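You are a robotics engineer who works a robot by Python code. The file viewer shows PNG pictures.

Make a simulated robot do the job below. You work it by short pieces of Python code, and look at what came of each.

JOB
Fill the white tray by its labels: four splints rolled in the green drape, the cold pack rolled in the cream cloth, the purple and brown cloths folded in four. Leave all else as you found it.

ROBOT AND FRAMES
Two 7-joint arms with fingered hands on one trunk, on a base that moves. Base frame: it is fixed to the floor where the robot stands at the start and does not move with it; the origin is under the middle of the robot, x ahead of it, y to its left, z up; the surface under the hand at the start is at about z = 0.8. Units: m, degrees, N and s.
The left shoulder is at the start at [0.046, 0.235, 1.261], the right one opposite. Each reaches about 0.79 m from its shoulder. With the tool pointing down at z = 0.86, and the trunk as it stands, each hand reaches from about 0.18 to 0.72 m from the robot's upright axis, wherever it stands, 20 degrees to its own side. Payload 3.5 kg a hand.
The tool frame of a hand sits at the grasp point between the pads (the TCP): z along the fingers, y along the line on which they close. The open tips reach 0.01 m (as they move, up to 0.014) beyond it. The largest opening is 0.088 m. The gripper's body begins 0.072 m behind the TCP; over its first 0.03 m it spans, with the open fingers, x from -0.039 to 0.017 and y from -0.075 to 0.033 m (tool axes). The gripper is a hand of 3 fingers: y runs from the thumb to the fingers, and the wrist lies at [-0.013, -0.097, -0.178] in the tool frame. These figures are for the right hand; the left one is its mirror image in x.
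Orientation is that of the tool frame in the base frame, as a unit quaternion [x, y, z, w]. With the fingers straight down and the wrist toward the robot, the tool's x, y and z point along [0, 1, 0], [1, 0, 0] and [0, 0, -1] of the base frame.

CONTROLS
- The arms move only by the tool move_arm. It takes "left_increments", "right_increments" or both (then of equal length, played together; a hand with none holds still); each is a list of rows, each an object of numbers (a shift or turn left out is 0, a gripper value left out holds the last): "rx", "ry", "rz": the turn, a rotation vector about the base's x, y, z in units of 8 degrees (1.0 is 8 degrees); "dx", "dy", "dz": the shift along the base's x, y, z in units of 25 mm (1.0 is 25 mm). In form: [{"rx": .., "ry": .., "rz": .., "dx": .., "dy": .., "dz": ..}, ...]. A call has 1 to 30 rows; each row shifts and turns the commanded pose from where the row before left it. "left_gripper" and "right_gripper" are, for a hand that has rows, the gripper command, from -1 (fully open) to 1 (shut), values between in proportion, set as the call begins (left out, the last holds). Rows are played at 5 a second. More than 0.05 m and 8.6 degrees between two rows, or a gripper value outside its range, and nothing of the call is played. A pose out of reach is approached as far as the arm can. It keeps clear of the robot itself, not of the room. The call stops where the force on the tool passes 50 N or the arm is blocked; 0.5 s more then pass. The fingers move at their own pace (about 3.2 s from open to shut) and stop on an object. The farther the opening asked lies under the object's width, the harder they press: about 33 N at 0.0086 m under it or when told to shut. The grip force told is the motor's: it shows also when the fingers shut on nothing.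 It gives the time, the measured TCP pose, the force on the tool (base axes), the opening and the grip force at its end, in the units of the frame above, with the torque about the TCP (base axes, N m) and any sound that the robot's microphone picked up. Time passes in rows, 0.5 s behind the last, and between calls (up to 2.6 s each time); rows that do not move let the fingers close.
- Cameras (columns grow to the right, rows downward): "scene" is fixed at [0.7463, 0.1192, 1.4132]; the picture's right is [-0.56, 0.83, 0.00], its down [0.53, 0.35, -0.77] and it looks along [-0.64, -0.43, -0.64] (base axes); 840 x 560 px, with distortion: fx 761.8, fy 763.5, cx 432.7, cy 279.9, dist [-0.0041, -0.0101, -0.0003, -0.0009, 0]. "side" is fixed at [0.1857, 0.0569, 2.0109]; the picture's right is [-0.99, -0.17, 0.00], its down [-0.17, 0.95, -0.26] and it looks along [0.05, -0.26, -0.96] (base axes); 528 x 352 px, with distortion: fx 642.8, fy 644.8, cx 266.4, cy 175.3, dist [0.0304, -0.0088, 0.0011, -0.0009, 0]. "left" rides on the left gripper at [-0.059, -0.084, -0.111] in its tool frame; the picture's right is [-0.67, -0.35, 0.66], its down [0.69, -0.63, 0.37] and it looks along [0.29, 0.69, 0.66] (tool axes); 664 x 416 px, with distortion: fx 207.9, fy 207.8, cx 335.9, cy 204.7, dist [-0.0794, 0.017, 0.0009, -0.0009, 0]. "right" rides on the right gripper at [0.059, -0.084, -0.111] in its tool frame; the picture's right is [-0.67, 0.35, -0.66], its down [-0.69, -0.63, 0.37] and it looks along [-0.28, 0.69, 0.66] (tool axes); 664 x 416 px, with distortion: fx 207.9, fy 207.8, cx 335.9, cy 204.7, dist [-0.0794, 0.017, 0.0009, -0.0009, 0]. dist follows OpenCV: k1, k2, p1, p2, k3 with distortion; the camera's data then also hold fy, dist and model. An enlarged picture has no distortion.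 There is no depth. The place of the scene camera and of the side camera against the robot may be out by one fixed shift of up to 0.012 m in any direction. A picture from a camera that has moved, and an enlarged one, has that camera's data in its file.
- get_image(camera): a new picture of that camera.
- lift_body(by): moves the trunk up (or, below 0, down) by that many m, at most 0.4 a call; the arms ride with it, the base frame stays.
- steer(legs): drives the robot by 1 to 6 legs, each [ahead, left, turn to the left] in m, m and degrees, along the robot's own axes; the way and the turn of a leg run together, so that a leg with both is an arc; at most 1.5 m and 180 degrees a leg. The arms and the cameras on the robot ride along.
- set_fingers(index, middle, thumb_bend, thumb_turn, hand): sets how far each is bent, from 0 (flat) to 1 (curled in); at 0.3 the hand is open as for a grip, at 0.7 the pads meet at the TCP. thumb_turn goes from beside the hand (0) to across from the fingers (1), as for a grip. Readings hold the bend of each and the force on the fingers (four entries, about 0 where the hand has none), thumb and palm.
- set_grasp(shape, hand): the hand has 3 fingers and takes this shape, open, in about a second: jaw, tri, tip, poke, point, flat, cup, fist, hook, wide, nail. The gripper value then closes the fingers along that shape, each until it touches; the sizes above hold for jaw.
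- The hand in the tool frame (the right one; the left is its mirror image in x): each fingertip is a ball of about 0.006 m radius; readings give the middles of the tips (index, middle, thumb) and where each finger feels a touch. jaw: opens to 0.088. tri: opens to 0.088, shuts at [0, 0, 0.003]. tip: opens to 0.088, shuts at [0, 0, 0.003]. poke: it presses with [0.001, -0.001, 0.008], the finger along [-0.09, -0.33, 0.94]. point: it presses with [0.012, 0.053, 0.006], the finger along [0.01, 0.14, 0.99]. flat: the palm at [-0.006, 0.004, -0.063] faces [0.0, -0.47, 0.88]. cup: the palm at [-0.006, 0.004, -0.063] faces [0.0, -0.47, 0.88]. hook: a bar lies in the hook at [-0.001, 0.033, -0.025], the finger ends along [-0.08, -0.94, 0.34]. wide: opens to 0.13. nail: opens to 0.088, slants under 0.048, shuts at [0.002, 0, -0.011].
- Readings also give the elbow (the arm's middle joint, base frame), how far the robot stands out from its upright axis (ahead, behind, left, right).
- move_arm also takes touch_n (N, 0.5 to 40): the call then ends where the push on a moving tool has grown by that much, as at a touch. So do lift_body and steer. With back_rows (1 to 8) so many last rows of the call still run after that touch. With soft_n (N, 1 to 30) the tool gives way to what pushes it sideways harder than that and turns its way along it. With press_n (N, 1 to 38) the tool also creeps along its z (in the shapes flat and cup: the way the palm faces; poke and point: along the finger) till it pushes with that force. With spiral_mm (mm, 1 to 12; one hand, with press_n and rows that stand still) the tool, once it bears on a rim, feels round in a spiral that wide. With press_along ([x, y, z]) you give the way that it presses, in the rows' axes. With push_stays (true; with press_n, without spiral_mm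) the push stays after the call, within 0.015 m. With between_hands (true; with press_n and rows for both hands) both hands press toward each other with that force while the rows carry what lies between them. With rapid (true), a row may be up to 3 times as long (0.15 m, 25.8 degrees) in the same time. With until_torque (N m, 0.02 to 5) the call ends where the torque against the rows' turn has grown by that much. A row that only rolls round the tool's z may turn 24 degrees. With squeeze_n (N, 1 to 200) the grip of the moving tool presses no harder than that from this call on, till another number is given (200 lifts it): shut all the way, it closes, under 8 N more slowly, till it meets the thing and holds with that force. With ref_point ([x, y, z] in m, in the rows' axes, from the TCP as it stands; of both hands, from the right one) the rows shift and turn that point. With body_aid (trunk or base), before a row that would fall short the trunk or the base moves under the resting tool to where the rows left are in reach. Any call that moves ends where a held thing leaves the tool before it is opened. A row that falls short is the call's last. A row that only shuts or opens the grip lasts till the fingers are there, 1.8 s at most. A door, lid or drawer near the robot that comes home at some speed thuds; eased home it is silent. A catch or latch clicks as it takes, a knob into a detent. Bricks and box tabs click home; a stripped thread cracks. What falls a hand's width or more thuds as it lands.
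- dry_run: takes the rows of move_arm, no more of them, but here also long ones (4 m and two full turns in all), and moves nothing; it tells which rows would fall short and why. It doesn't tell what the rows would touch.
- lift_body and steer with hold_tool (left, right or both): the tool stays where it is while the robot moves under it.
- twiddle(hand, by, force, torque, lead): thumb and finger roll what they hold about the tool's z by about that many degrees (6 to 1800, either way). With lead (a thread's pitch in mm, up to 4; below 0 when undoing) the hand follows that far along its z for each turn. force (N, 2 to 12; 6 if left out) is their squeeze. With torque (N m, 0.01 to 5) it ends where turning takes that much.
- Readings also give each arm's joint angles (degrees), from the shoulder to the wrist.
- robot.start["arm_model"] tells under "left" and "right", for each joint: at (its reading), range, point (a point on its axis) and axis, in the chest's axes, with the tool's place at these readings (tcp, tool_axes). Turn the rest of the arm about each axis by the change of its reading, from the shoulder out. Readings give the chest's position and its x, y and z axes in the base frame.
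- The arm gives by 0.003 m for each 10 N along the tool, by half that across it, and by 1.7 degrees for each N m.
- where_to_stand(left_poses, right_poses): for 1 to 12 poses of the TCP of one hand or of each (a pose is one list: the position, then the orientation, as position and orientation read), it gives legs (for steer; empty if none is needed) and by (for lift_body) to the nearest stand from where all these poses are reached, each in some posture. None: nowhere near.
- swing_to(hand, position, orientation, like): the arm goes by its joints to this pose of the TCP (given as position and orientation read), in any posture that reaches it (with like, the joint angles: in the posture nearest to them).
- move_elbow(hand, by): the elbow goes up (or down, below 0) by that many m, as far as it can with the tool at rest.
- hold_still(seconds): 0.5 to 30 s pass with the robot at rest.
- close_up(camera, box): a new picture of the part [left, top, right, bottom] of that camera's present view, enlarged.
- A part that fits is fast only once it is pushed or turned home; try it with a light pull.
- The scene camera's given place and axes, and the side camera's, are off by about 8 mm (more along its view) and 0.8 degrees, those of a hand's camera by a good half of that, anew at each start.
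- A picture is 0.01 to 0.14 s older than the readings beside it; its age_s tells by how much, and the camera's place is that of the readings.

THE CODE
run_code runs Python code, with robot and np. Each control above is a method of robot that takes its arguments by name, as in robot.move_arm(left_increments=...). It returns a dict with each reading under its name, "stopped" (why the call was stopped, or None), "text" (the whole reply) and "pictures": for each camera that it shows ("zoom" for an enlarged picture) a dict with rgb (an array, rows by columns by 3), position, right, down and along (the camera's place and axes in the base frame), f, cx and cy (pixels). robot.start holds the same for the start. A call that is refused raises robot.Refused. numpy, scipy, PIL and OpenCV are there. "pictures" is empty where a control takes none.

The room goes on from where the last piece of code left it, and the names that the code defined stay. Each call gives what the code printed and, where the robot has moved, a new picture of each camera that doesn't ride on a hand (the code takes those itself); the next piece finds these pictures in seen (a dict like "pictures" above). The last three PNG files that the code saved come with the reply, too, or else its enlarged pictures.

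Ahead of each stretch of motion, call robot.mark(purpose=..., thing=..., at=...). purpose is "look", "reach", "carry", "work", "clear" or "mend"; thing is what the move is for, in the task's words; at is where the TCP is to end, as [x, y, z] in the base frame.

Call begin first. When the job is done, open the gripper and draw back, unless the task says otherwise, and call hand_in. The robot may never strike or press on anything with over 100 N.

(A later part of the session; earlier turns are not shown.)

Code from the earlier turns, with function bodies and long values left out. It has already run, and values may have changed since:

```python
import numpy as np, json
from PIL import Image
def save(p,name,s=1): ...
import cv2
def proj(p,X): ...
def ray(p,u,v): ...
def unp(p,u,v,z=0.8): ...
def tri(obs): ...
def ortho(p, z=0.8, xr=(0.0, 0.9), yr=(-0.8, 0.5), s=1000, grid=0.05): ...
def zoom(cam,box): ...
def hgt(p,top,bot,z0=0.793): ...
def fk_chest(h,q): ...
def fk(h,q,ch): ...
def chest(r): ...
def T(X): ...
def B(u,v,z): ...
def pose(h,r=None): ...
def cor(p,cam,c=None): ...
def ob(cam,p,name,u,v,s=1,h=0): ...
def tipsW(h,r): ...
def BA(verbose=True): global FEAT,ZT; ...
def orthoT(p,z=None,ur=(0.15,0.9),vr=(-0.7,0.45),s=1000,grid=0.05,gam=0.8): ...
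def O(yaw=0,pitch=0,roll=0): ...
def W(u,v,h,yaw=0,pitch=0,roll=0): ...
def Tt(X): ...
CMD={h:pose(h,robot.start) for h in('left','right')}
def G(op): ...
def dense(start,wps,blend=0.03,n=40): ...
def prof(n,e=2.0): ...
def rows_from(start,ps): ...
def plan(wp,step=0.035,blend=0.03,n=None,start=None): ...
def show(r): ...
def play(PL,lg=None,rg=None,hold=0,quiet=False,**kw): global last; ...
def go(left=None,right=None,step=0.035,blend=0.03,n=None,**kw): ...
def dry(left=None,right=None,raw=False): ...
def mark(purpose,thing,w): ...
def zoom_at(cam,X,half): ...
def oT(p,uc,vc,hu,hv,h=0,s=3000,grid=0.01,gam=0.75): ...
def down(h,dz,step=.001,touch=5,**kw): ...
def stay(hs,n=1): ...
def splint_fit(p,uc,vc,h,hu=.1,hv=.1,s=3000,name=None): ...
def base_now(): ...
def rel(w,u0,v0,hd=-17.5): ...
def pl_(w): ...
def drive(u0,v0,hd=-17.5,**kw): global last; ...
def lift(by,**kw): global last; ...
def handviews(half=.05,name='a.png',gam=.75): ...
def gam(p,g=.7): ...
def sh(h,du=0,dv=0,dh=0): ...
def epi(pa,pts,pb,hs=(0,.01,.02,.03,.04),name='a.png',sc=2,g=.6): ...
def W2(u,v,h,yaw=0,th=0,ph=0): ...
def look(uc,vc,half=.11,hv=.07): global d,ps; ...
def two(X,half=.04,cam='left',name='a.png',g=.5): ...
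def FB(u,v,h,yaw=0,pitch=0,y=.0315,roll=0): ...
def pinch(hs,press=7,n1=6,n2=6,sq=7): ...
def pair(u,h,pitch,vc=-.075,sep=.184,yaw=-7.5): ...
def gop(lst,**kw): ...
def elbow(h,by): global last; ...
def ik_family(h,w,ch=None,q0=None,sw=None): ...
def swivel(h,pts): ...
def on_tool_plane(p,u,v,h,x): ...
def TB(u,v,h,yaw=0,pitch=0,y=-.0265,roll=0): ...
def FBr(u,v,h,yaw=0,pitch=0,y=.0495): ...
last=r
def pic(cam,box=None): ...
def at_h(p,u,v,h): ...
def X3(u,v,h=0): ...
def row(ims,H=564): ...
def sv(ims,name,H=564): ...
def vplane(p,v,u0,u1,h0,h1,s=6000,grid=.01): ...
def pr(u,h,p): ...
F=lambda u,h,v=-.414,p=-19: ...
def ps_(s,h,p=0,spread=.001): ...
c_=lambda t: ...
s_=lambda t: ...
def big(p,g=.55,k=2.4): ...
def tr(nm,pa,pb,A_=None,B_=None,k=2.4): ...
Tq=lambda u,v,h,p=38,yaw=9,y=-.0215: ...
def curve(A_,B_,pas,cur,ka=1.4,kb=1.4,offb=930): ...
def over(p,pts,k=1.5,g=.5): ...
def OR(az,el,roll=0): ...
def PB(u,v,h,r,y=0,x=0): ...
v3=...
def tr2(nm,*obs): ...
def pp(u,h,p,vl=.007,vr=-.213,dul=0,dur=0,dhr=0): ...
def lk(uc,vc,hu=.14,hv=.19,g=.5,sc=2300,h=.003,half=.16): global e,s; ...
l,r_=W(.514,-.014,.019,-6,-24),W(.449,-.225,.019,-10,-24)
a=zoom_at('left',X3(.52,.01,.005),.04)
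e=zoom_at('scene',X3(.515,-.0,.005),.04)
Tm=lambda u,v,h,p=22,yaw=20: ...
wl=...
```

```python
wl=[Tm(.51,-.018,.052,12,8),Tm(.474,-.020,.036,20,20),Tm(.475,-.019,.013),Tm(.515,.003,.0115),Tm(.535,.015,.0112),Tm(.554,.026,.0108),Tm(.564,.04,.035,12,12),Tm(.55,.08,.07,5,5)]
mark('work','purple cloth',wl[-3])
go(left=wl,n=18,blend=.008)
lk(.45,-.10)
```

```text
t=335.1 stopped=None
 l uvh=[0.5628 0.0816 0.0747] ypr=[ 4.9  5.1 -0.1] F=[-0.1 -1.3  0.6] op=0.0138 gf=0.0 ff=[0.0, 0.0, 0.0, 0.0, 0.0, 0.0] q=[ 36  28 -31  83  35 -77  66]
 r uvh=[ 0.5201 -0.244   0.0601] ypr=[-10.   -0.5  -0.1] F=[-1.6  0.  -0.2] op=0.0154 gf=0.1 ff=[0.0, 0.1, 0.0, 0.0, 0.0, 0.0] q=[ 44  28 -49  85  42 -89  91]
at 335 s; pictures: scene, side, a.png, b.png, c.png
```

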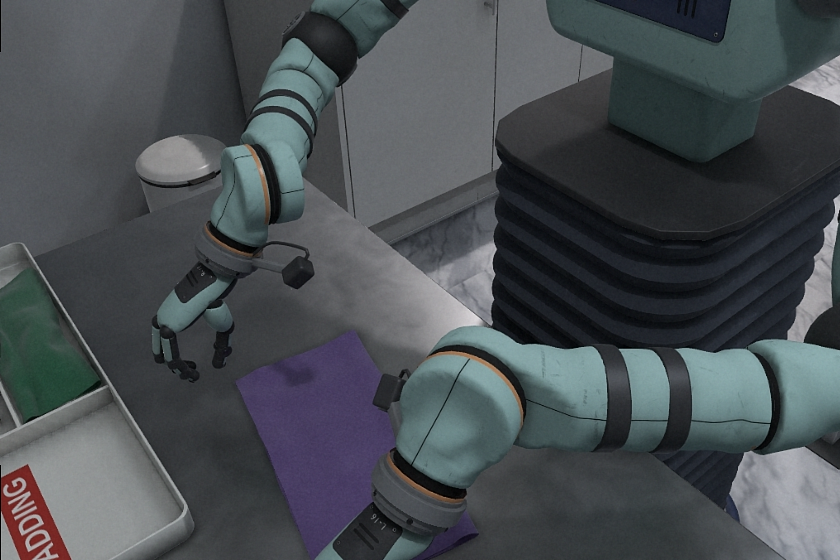

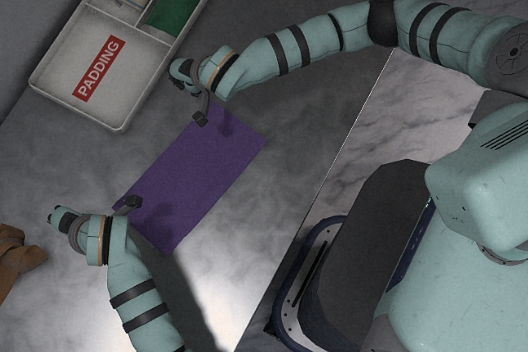

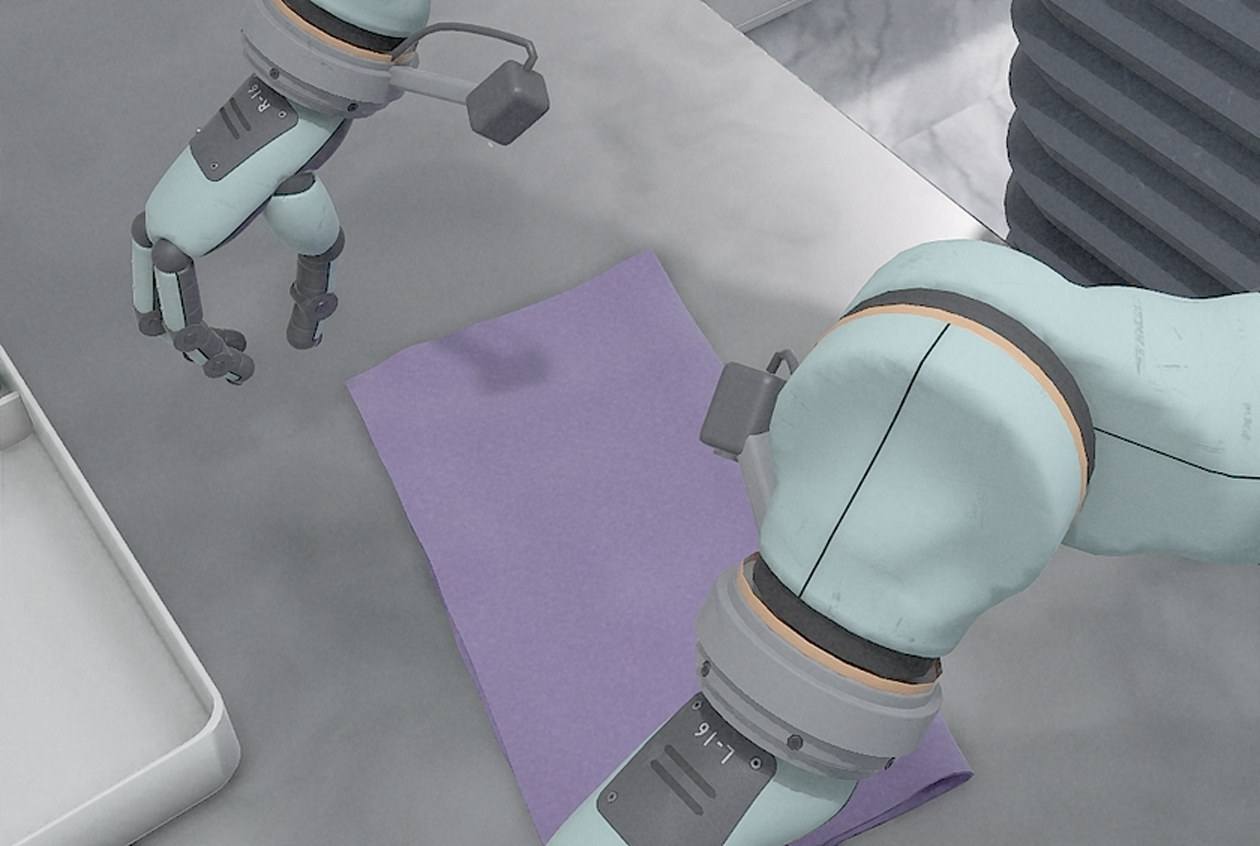

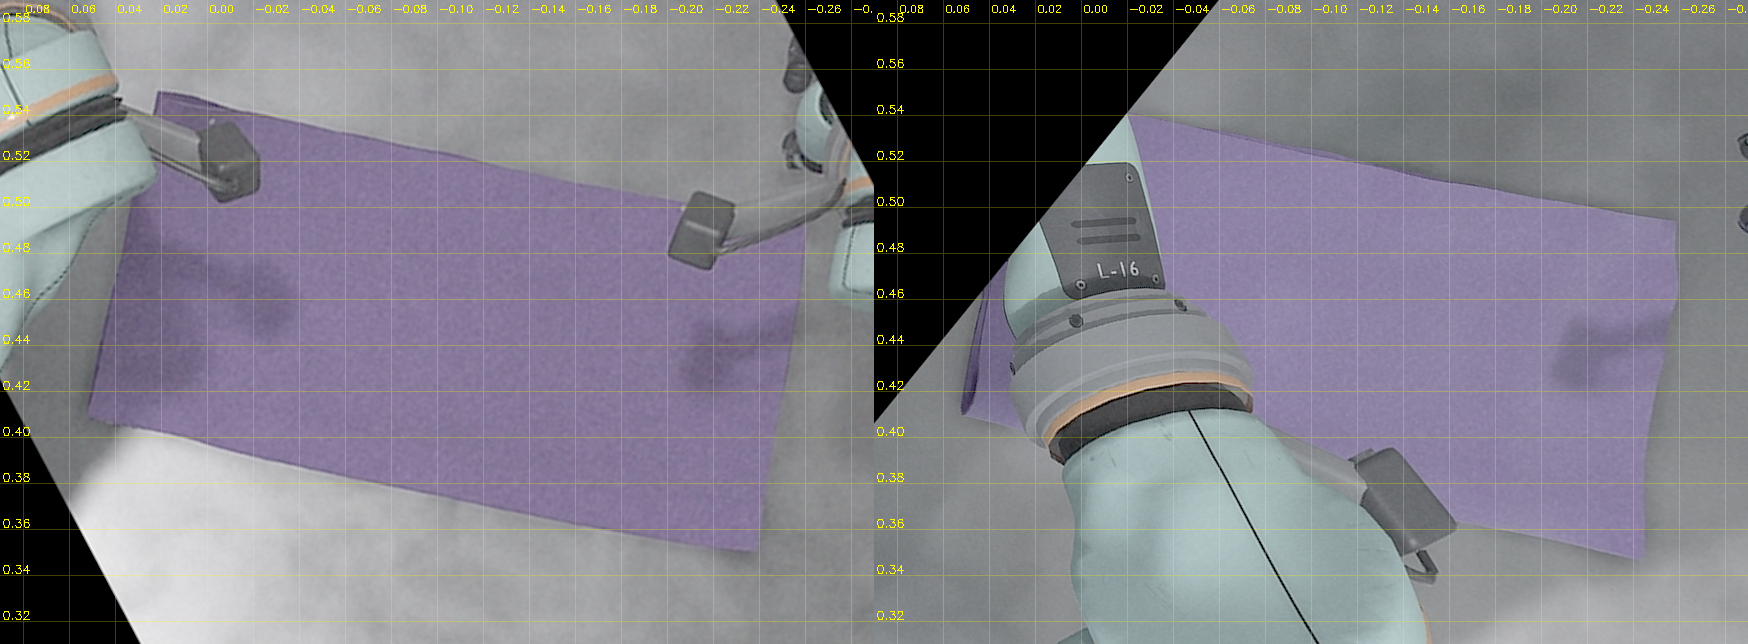

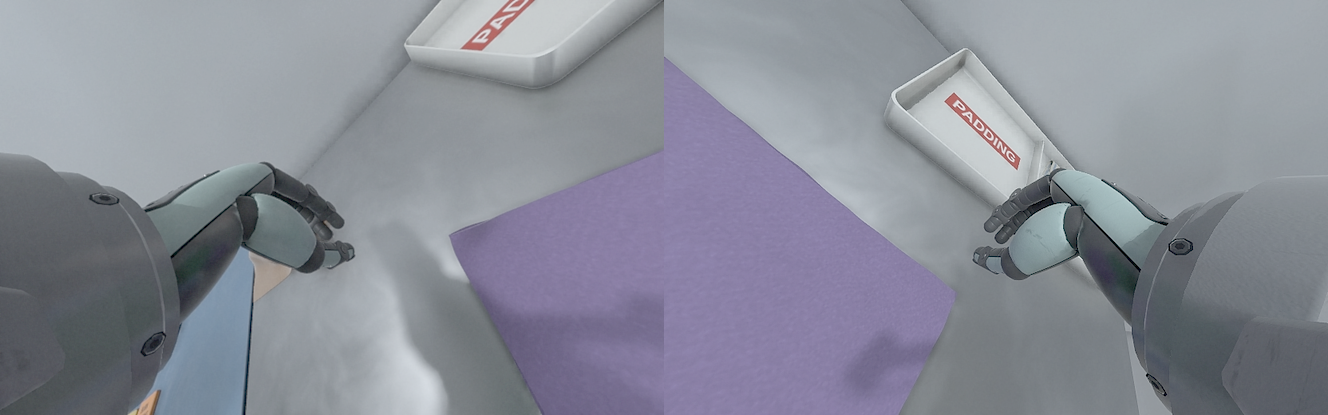

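```python
w=W(.4508,-.1065,.0125,78.6,0.5)
wr=[W(.49,-.18,.07,30,0),W(.453,-.112,.05,74,0),W(.4508,-.1065,.02,78.6,.5)]
r=dry(right=wr+[w])
if 'every row' in r['text']:
    mark('reach','purple cloth',w)
    go(right=wr,n=14,blend=.015,rg=G(.046))
    print([Tt(x).round(4) for x in tipsW('right',last)])
    b=pic('right');a=pic('left');s=zoom_at('side',X3(.45,-.1,0),.18)
    Image.fromarray(np.hstack([oT(b,.45,-.1,.13,.19,.003,s=2300,grid=.02,gam=.5),oT(s,.45,-.1,.13,.19,.003,s=2300,grid=.02,gam=.5)])).save('a.png')
```

```text
every row is in reach
right fingertips at the last pose, as now bent (base frame): [[0.397, -0.221, 0.811], [0.41, -0.229, 0.811], [0.388, -0.247, 0.812]]
t=338.3 stopped=None
 l uvh=[0.5628 0.0816 0.0744] ypr=[ 5.   5.1 -0.1] F=[-0.1 -1.1  0.7] op=0.0138 gf=0.0 ff=[0.0, 0.0, 0.0, 0.0, 0.1, 0.0] q=[ 36  28 -31  83  34 -77  66]
 r uvh=[ 0.4508 -0.1052  0.0204] ypr=[78.8  0.4  0.1] F=[ 0.8 -0.9  1.4] op=0.0448 gf=0.0 ff=[0.0, 0.0, 0.0, 0.0, 0.0, 0.0] q=[ 54  23 -66  69  93 -52 -23]
[array([ 0.4518, -0.0763,  0.0173]), array([ 0.4668, -0.0785,  0.0179]), array([ 0.4447, -0.1335,  0.0178])]
at 338 s; pictures: scene, side, a.png
```

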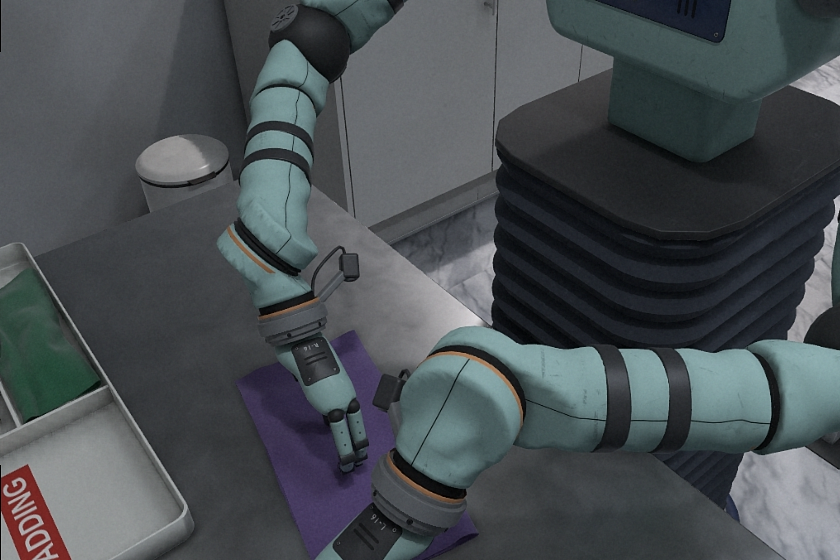

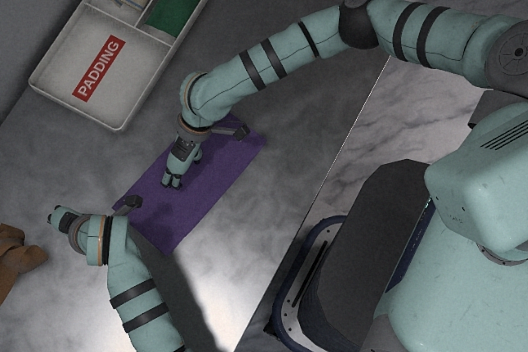

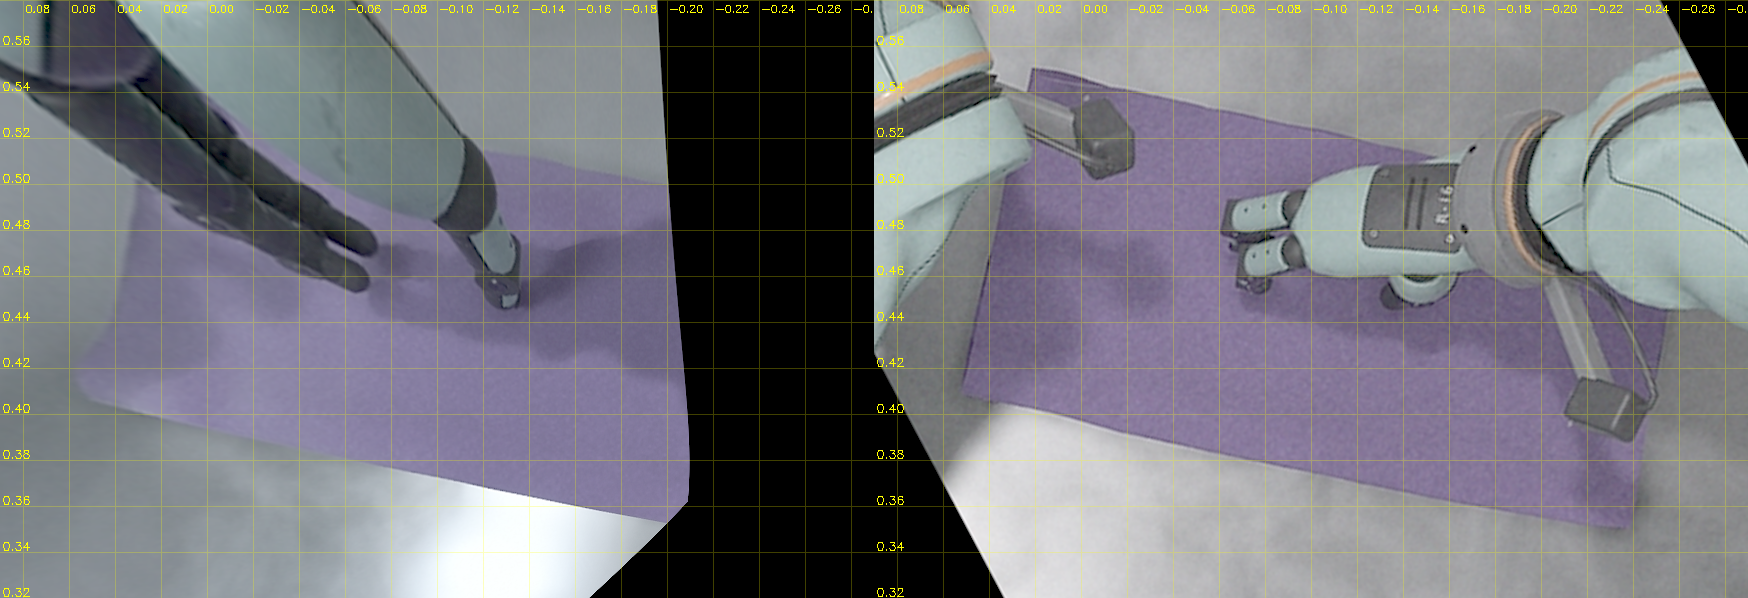

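```python
w=W(.449,-.1055,.0117,78.6,0.5)
mark('reach','purple cloth',w)
go(left=W(.53,.19,.11,-5,10),right=w,n=6,quiet=True)
pinch(['right'],n2=9)
e=zoom_at('scene',X3(.45,-.1,.01),.12);a=pic('left');b=zoom_at('right',X3(.45,-.1,.01),.08)
Image.fromarray(big(e,.5,1.5)).save('a.png');Image.fromarray(big(b,.5,1.6)).save('b.png')
```

```text
t=342.1 stopped=None
 l uvh=[0.5294 0.1896 0.1095] ypr=[-4.9  9.9  0.1] F=[-2.  -3.3  0.9] op=0.0138 gf=0.0 ff=[0.1, 0.0, 0.0, 0.1, 0.0, 0.1] q=[ 26  50 -27  96  48 -61  49]
 r uvh=[ 0.4488 -0.1059  0.0096] ypr=[78.4  0.6 -0.1] F=[ 0.3 -0.   7.6] op=0.0459 gf=0.0 ff=[0.0, 0.0, 0.0, 0.0, 0.0, 0.0] q=[ 53  23 -66  68  92 -51 -24]
[('right', [[0.0047, 0.0285, 0.0033], [-0.0096, 0.0296, 0.0034], [0.0004, -0.0306, 0.0019]])]
t=346.5 stopped=None
 l uvh=[0.5293 0.1896 0.1097] ypr=[-4.9  9.9  0.1] F=[-2.2 -2.7  0.6] op=0.0138 gf=0.1 ff=[0.0, 0.0, 0.1, 0.1, 0.1, 0.0] q=[ 26  50 -27  96  48 -61  49]
 r uvh=[ 0.4492 -0.1053  0.0105] ypr=[78.4  0.8 -0. ] F=[ 0.4 -0.6  9.6] op=0.0000 gf=6.9 ff=[0.0, 0.1, 0.0, 0.0, 0.0, 0.1] q=[ 53  23 -65  68  92 -51 -24]
[('right', [[0.0058, 0.0014, 0.0032], [-0.0089, 0.0008, 0.003], [0.0002, -0.0123, 0.0024]])]
at 347 s; pictures: scene, side, a.png, b.png
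```

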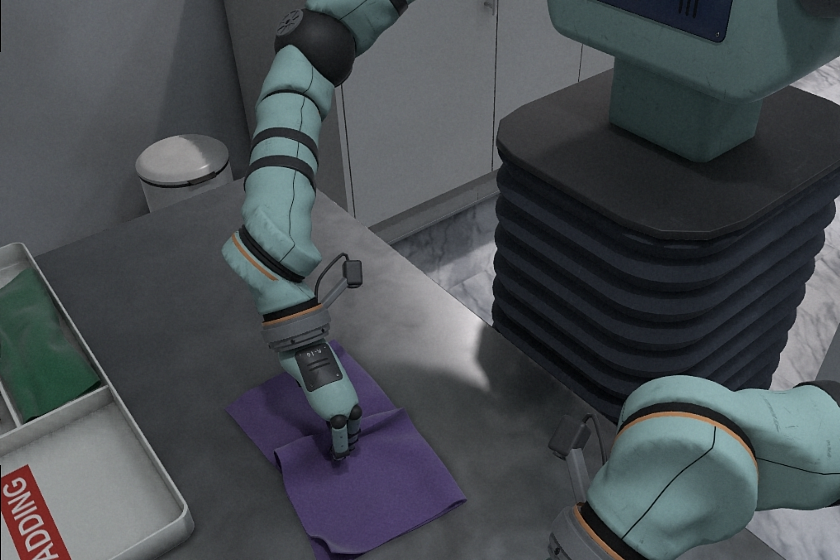

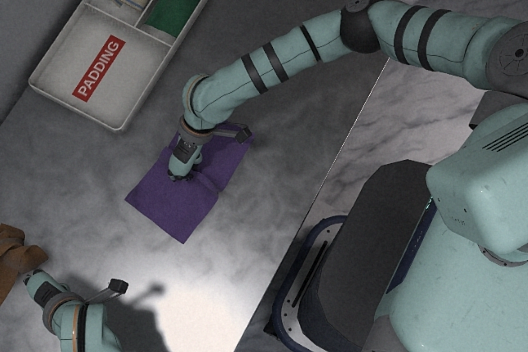

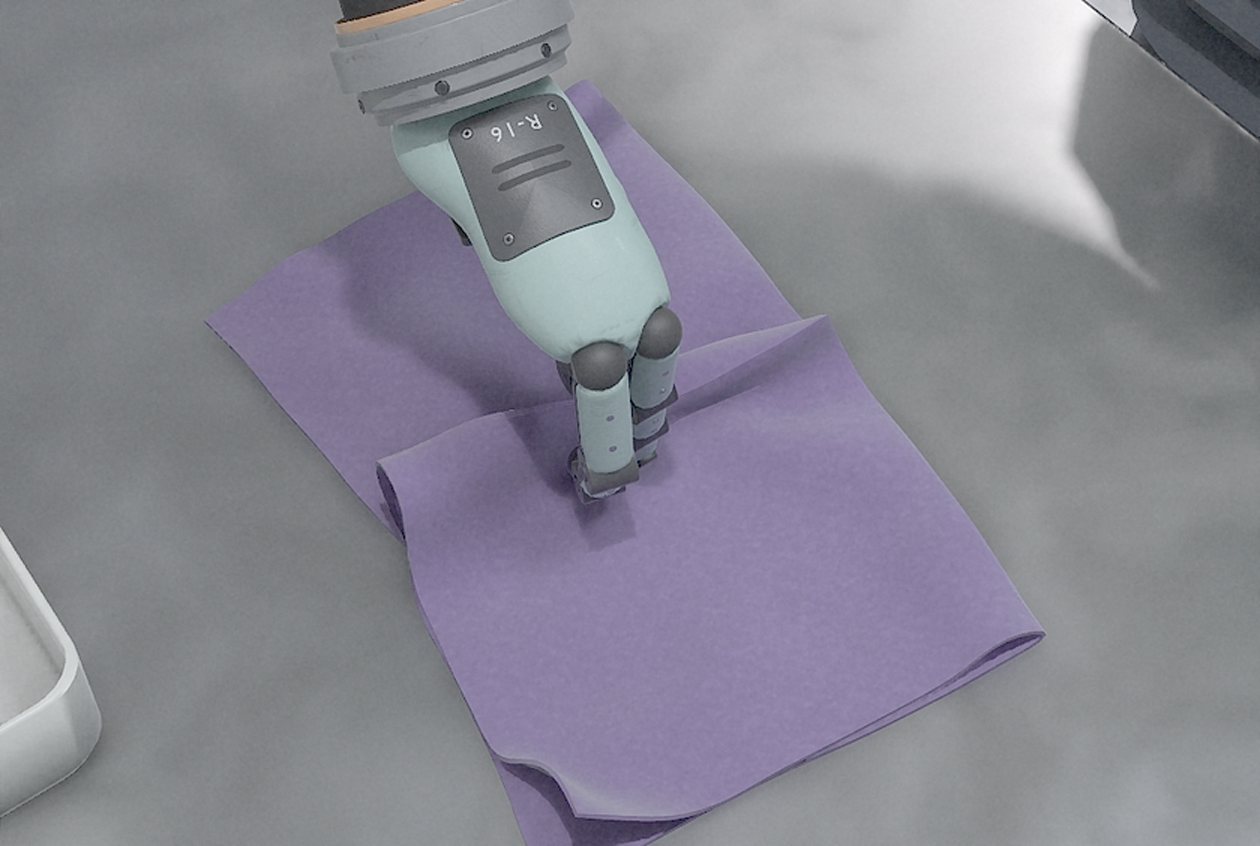

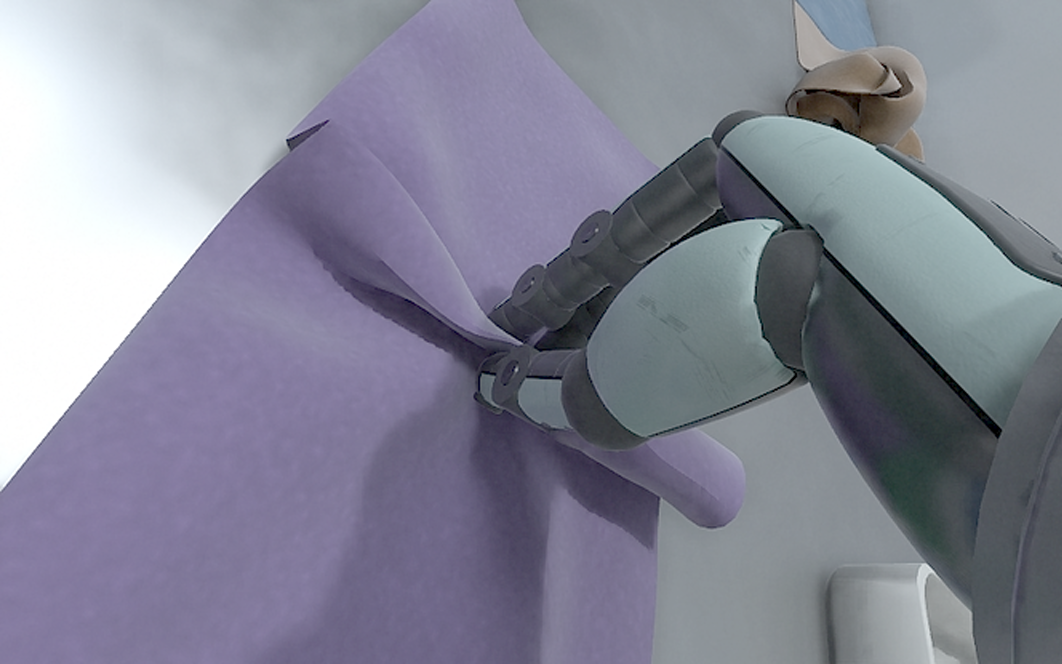

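```python
e=zoom_at('scene',X3(.515,-.125,.01),.03);s=zoom_at('side',X3(.45,-.1,0),.17);e2=zoom_at('scene',X3(.51,-.03,.005),.05)
Image.fromarray(np.hstack([gam(e,.45),gam(e2,.45)])).save('a.png')
Image.fromarray(oT(s,.45,-.1,.13,.17,.003,s=3300,grid=.02,gam=.45)).save('b.png')
```

```text
at 347 s; pictures: a.png, b.png
```

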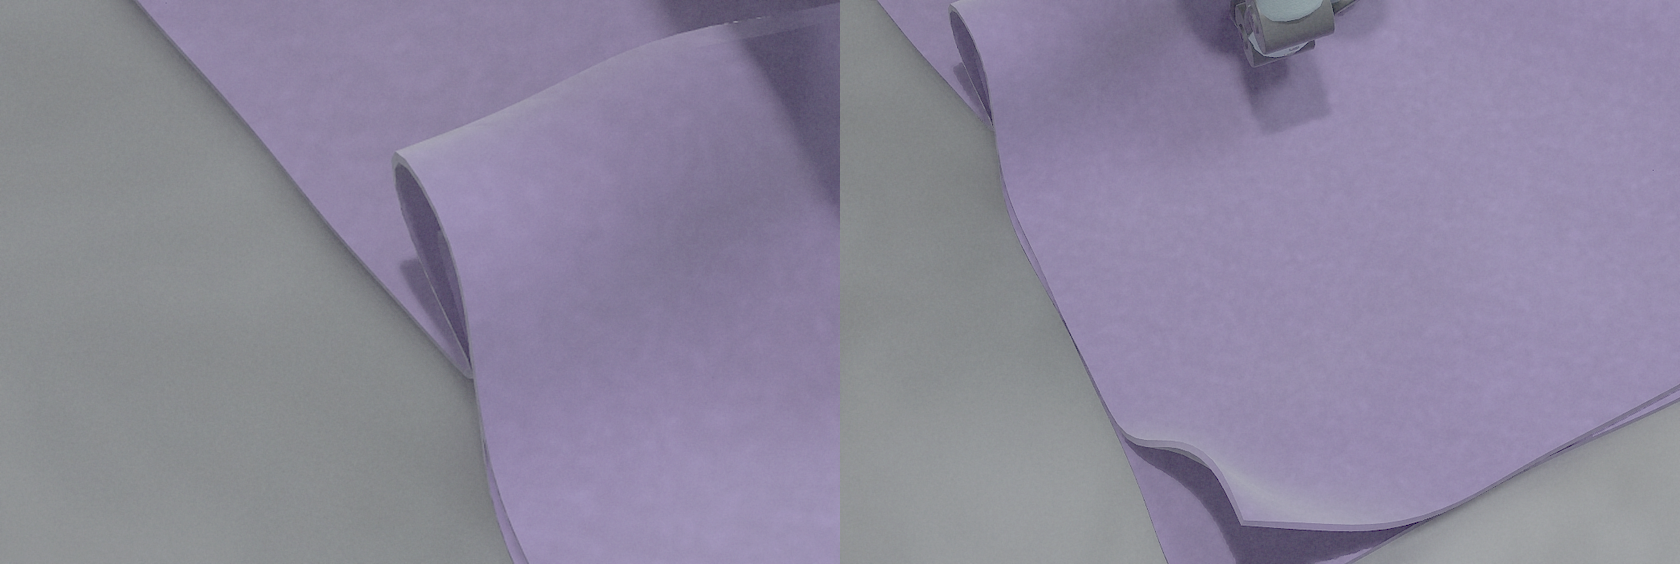

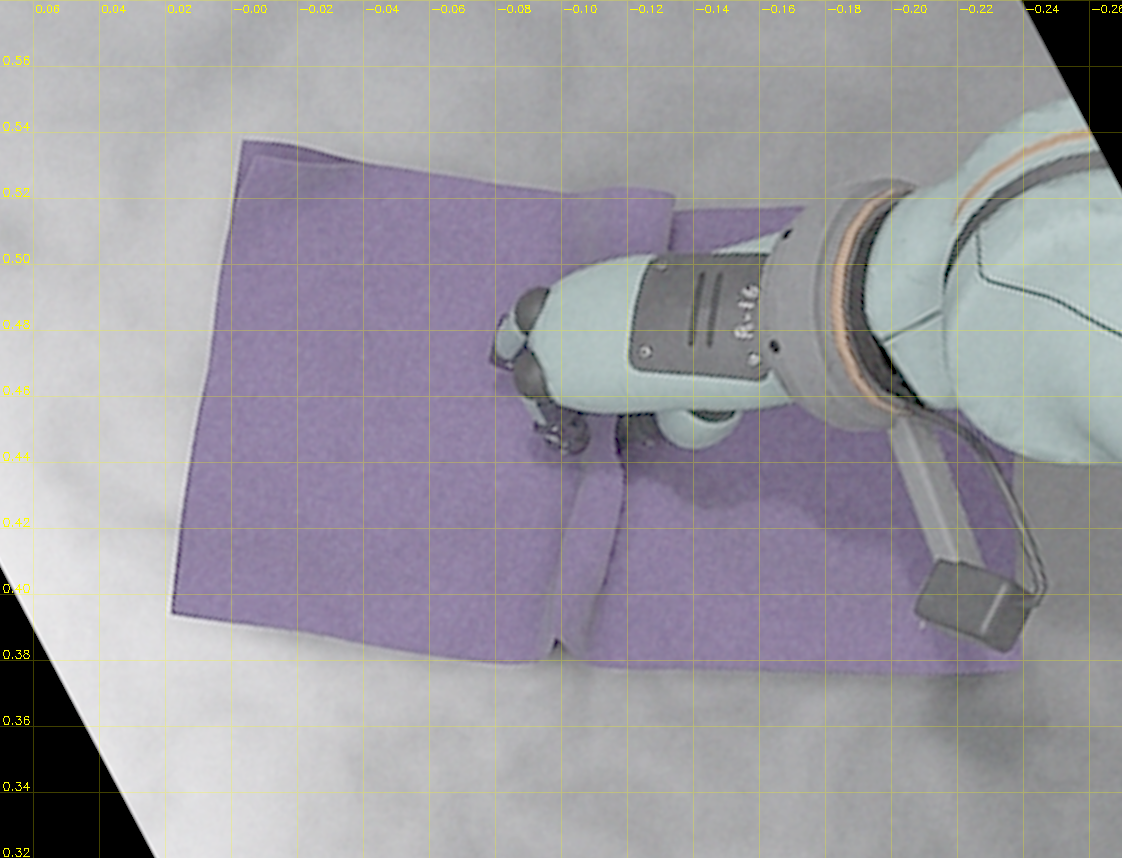

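```python
mark('carry','purple cloth',W(.655,-.218,.02,0,28))
go(right=[W(.449,-.1055,.03,80,0),W(.449,-.107,.09,82,0),W(.455,-.112,.165,78,0)],n=10,blend=.02,hold=2)
e=zoom_at('scene',X3(.455,-.112,.09),.11);a=zoom_at('left',X3(.455,-.112,.09),.2) if False else pic('left');b=pic('right');s=zoom_at('side',X3(.455,-.112,.1),.11)
Image.fromarray(big(e,.5,1.5)).save('a.png');Image.fromarray(big(b,.5,1.8)).save('b.png');Image.fromarray(big(s,.5,2)).save('c.png')
```

```text
t=349.1 stopped=None
 l uvh=[0.5299 0.1896 0.1094] ypr=[-4.9  9.9  0.1] F=[-2.4 -2.7  0.6] op=0.0138 gf=0.0 ff=[0.1, 0.0, 0.0, 0.0, 0.1, 0.0] q=[ 26  50 -27  96  48 -61  49]
 r uvh=[ 0.4547 -0.1128  0.1616] ypr=[78.  -0.2 -0.1] F=[ 0.4 -0.3 -1.5] op=0.0000 gf=7.1 ff=[0.0, 0.0, 0.0, 0.0, 0.0, 0.0] q=[ 65  35 -63  88  99 -64  -2]
at 349 s; pictures: scene, side, a.png, b.png, c.png
```

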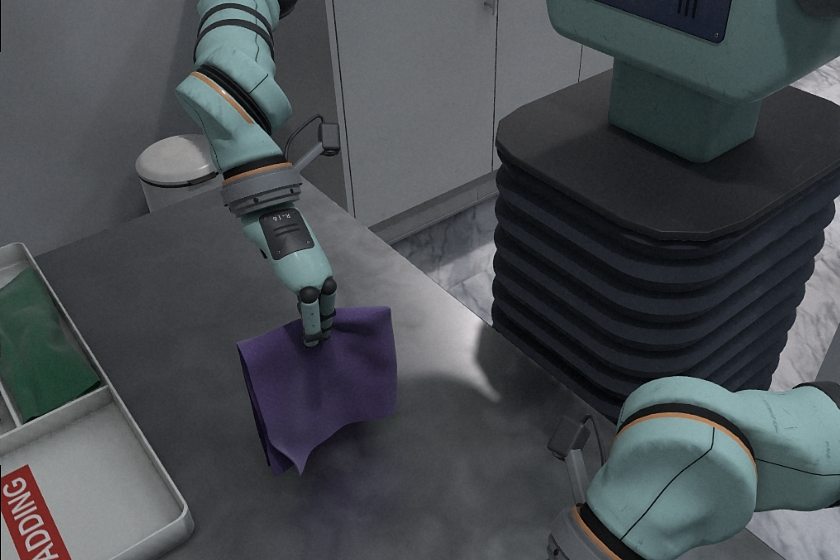

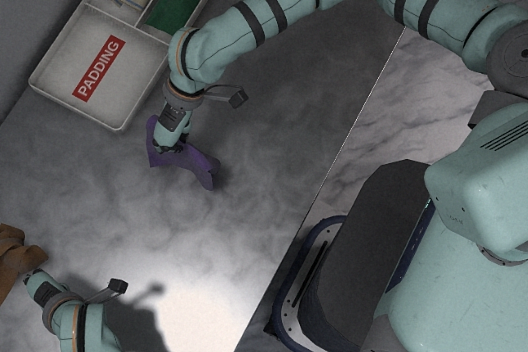

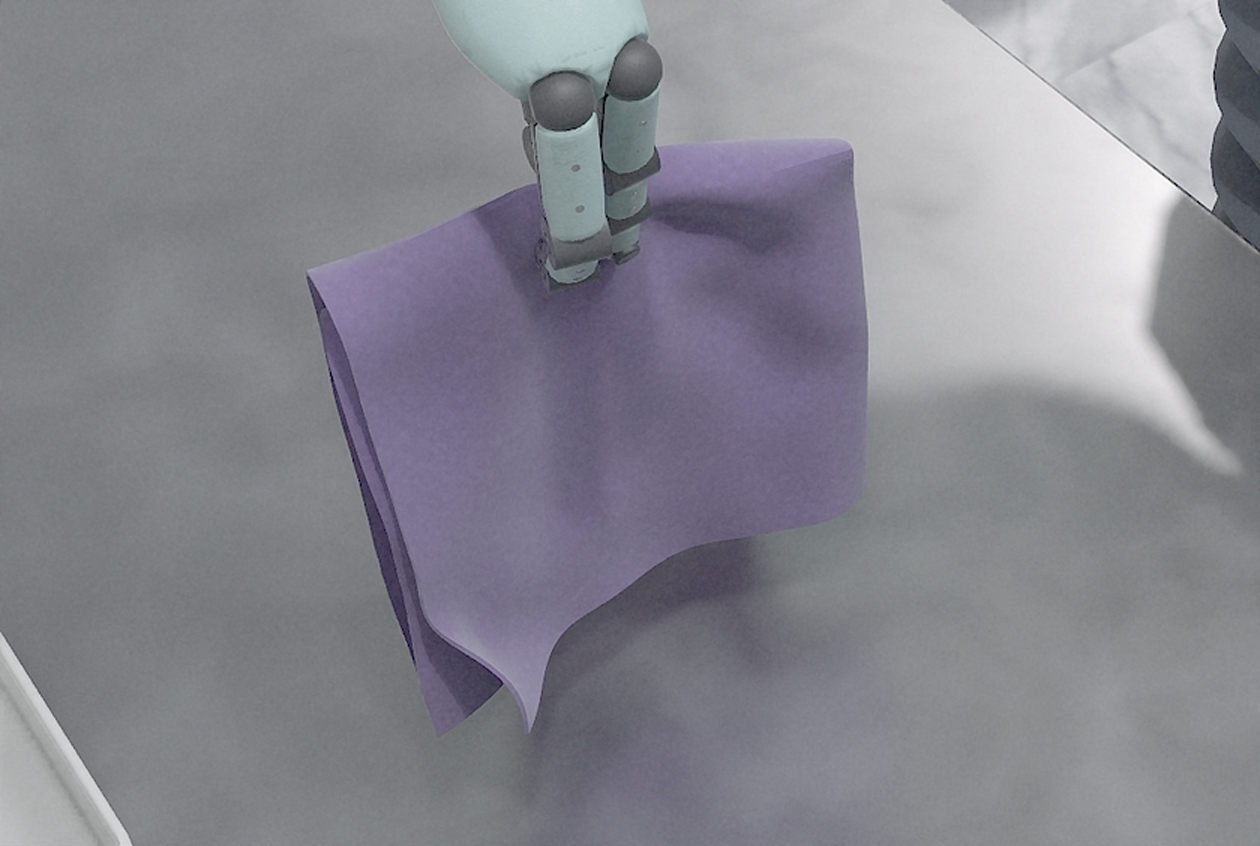

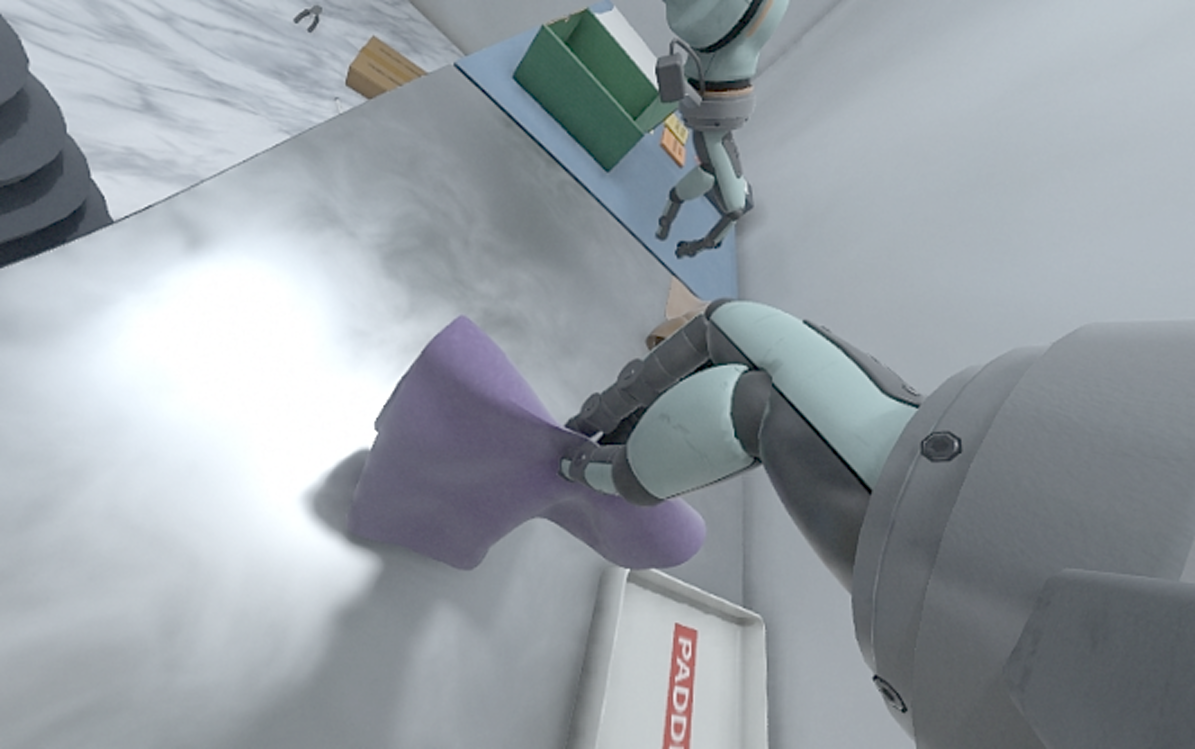

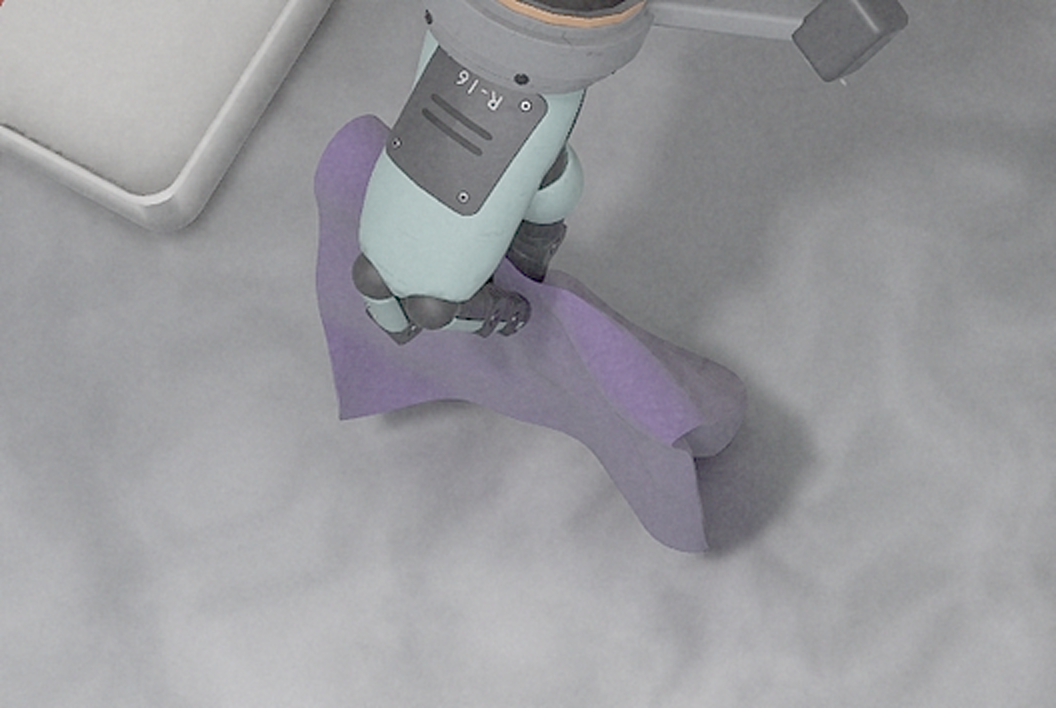

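```python
import inspect
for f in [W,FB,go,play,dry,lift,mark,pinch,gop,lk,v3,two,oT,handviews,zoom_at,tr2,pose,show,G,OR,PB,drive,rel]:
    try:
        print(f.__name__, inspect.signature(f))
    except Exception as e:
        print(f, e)
print(CMD)
print(last.keys())
print(last['text'])
```

```text
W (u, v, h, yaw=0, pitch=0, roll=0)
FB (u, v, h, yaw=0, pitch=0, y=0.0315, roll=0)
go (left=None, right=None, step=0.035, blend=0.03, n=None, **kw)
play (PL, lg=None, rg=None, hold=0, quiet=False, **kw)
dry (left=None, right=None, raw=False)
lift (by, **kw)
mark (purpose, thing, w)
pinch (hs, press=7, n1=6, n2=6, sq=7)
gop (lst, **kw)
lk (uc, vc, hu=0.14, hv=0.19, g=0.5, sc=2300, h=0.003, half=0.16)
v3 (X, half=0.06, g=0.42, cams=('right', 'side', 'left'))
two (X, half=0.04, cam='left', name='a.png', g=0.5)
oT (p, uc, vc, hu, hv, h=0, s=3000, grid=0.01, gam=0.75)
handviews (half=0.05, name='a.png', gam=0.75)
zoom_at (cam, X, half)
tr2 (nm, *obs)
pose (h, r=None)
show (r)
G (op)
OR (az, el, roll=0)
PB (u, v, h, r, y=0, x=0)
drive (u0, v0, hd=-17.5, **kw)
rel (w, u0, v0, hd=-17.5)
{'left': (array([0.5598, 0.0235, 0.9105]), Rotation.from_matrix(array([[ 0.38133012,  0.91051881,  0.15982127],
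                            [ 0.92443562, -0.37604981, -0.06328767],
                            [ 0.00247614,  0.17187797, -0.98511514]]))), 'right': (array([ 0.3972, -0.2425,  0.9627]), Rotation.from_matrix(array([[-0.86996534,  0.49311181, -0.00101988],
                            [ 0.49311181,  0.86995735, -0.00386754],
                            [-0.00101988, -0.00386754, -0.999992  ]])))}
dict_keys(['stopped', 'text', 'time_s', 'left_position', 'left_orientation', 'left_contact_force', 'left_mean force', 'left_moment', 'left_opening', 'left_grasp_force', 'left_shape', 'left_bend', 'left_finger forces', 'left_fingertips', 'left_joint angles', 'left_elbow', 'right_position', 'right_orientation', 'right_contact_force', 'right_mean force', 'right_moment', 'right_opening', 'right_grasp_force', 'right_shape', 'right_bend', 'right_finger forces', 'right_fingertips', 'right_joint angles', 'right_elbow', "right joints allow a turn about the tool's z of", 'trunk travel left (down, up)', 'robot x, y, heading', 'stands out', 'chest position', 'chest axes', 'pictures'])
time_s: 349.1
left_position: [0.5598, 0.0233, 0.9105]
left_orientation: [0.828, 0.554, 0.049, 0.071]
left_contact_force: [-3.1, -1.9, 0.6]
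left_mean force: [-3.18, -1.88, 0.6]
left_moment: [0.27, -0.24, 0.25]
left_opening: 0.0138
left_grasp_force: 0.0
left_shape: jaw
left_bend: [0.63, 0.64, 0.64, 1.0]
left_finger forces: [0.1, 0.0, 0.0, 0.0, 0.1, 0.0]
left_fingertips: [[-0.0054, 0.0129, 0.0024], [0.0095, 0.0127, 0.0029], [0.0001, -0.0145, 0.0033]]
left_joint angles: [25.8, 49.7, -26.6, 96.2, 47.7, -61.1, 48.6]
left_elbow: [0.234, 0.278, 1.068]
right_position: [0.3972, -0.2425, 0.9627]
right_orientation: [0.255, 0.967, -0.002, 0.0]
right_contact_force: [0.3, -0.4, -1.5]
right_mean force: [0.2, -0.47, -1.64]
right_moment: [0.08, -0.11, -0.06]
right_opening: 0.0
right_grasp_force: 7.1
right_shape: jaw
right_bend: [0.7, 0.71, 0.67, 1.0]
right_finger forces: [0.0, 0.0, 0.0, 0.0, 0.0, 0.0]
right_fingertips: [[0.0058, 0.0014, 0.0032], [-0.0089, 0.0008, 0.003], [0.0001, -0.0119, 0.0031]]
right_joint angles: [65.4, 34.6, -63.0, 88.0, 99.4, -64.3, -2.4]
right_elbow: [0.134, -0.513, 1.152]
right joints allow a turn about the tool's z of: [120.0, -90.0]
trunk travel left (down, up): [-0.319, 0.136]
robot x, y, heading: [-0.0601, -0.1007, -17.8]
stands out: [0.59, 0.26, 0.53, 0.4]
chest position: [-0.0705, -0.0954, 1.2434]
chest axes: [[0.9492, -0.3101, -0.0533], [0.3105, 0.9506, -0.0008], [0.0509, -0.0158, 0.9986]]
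at 349 s; pictures: none, as the robot has not moved
```

```python
p,r=pose('right')
print(Tt(p) if callable(Tt) else Tt)
print(T, B)
from PIL import Image
a=pic('scene'); Image.fromarray(a['rgb']).resize((1260,840)).save('a.png')
b=pic('side'); Image.fromarray(b['rgb']).resize((1056,704)).save('b.png')
pv=v3(X3(.455,-.113,.11),half=.13)
```

```text
[ 0.45473753 -0.11283602  0.1616    ]
<function T at 0x7f8b15e1fb00> <function B at 0x7f8b15e1fa60>
Traceback (most recent call last):
  File "code139", line 15, in v3
    pv={c:zoom_at(c,X,half) for c in cams}
          ~~~~~~~^^^^^^^^^^
  File "code10", line 9, in zoom_at
    return pic(cam,[max(c[0]-hw,0),max(c[1]-hh,0),min(c[0]+hw,Wd),min(c[1]+hh,H)])
  File "code71", line 4, in pic
    p=robot.get_image(camera=cam)['pictures'][cam] if box is None else zoom(cam,box)
                                                                       ~~~~^^^^^^^^^
  File "code4", line 3, in zoom
    return robot.close_up(camera=cam,box=[int(b) for b in box])['pictures']['zoom']
                                          ~~~^^^
ValueError: cannot convert float NaN to integer
at 352 s; pictures: a.png, b.png
```

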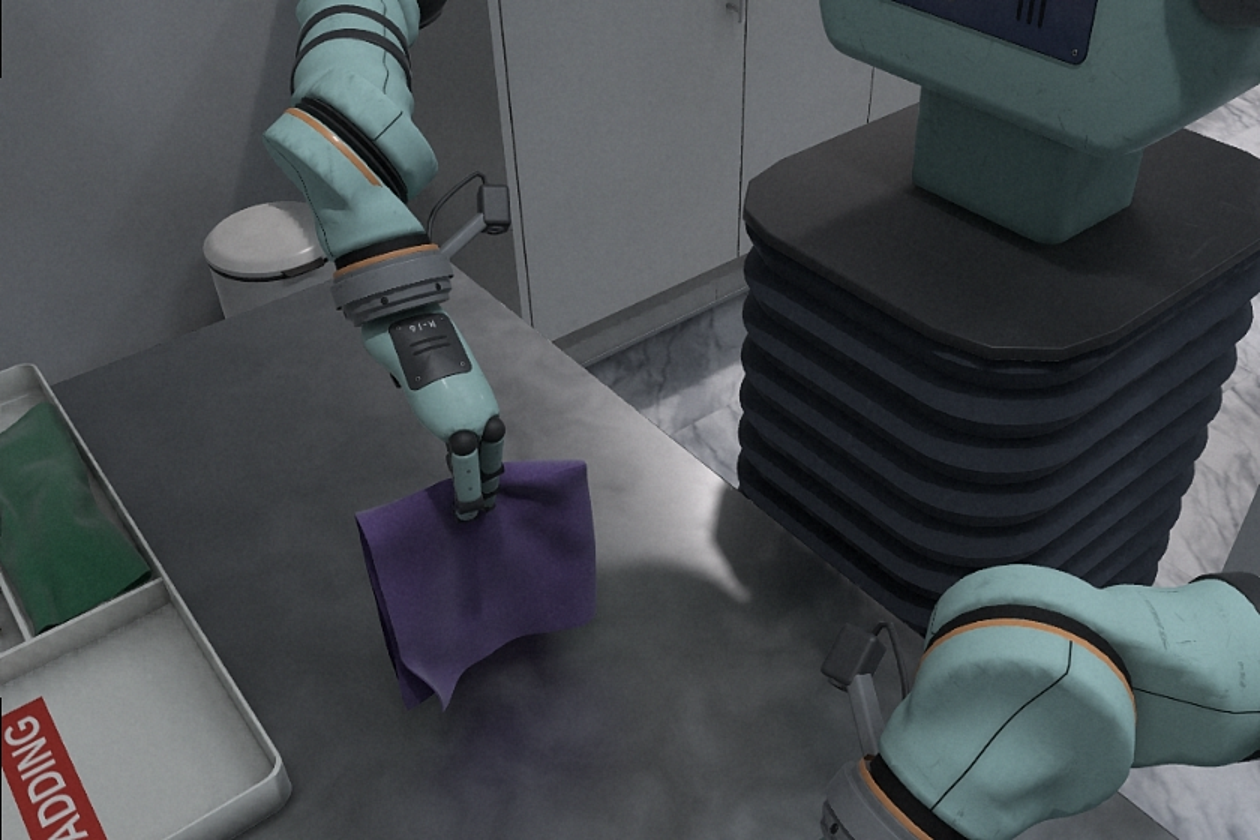

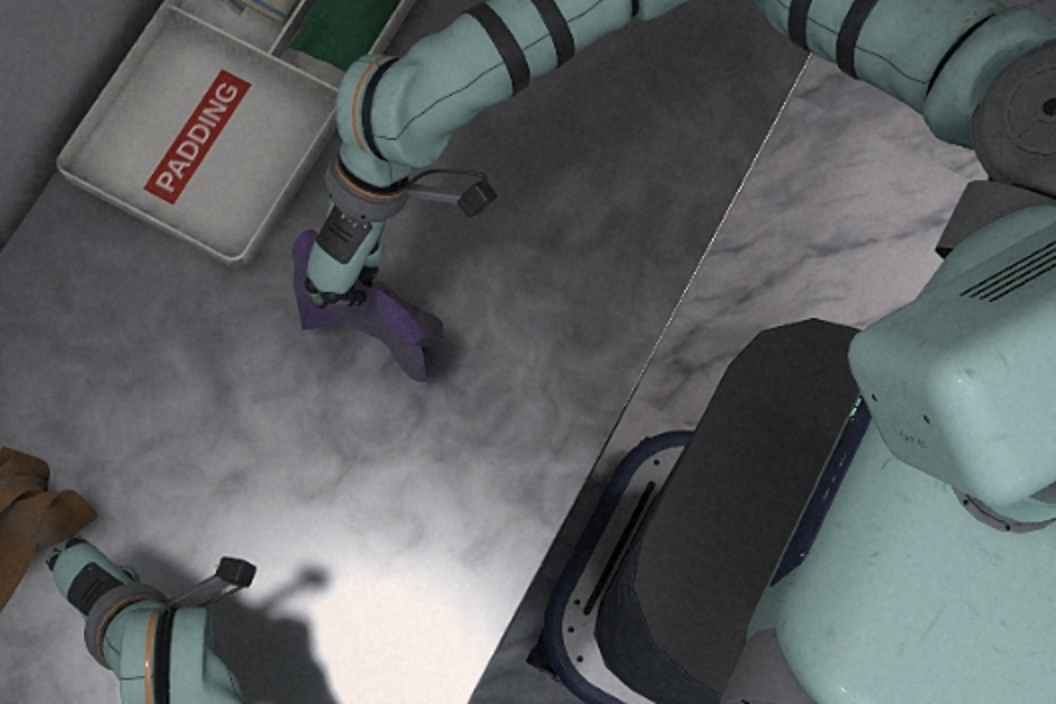

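```python
import linecache
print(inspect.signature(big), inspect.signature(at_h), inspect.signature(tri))
ps=zoom_at('scene',X3(.455,-.113,.11),.13); pd=zoom_at('side',X3(.455,-.113,.11),.13)
print(ps['rgb'].shape,pd['rgb'].shape)
Image.fromarray(gam(ps['rgb'],.6) if False else (255*(ps['rgb']/255.)**.6).astype(np.uint8)).save('a.png')
Image.fromarray((255*(pd['rgb']/255.)**.6).astype(np.uint8)).save('b.png')
pr=pic('right'); Image.fromarray((255*(pr['rgb']/255.)**.6).astype(np.uint8)).resize((1328,832)).save('c.png')
```

```text
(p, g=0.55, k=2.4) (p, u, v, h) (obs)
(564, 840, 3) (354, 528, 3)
at 352 s; pictures: a.png, b.png, c.png
```

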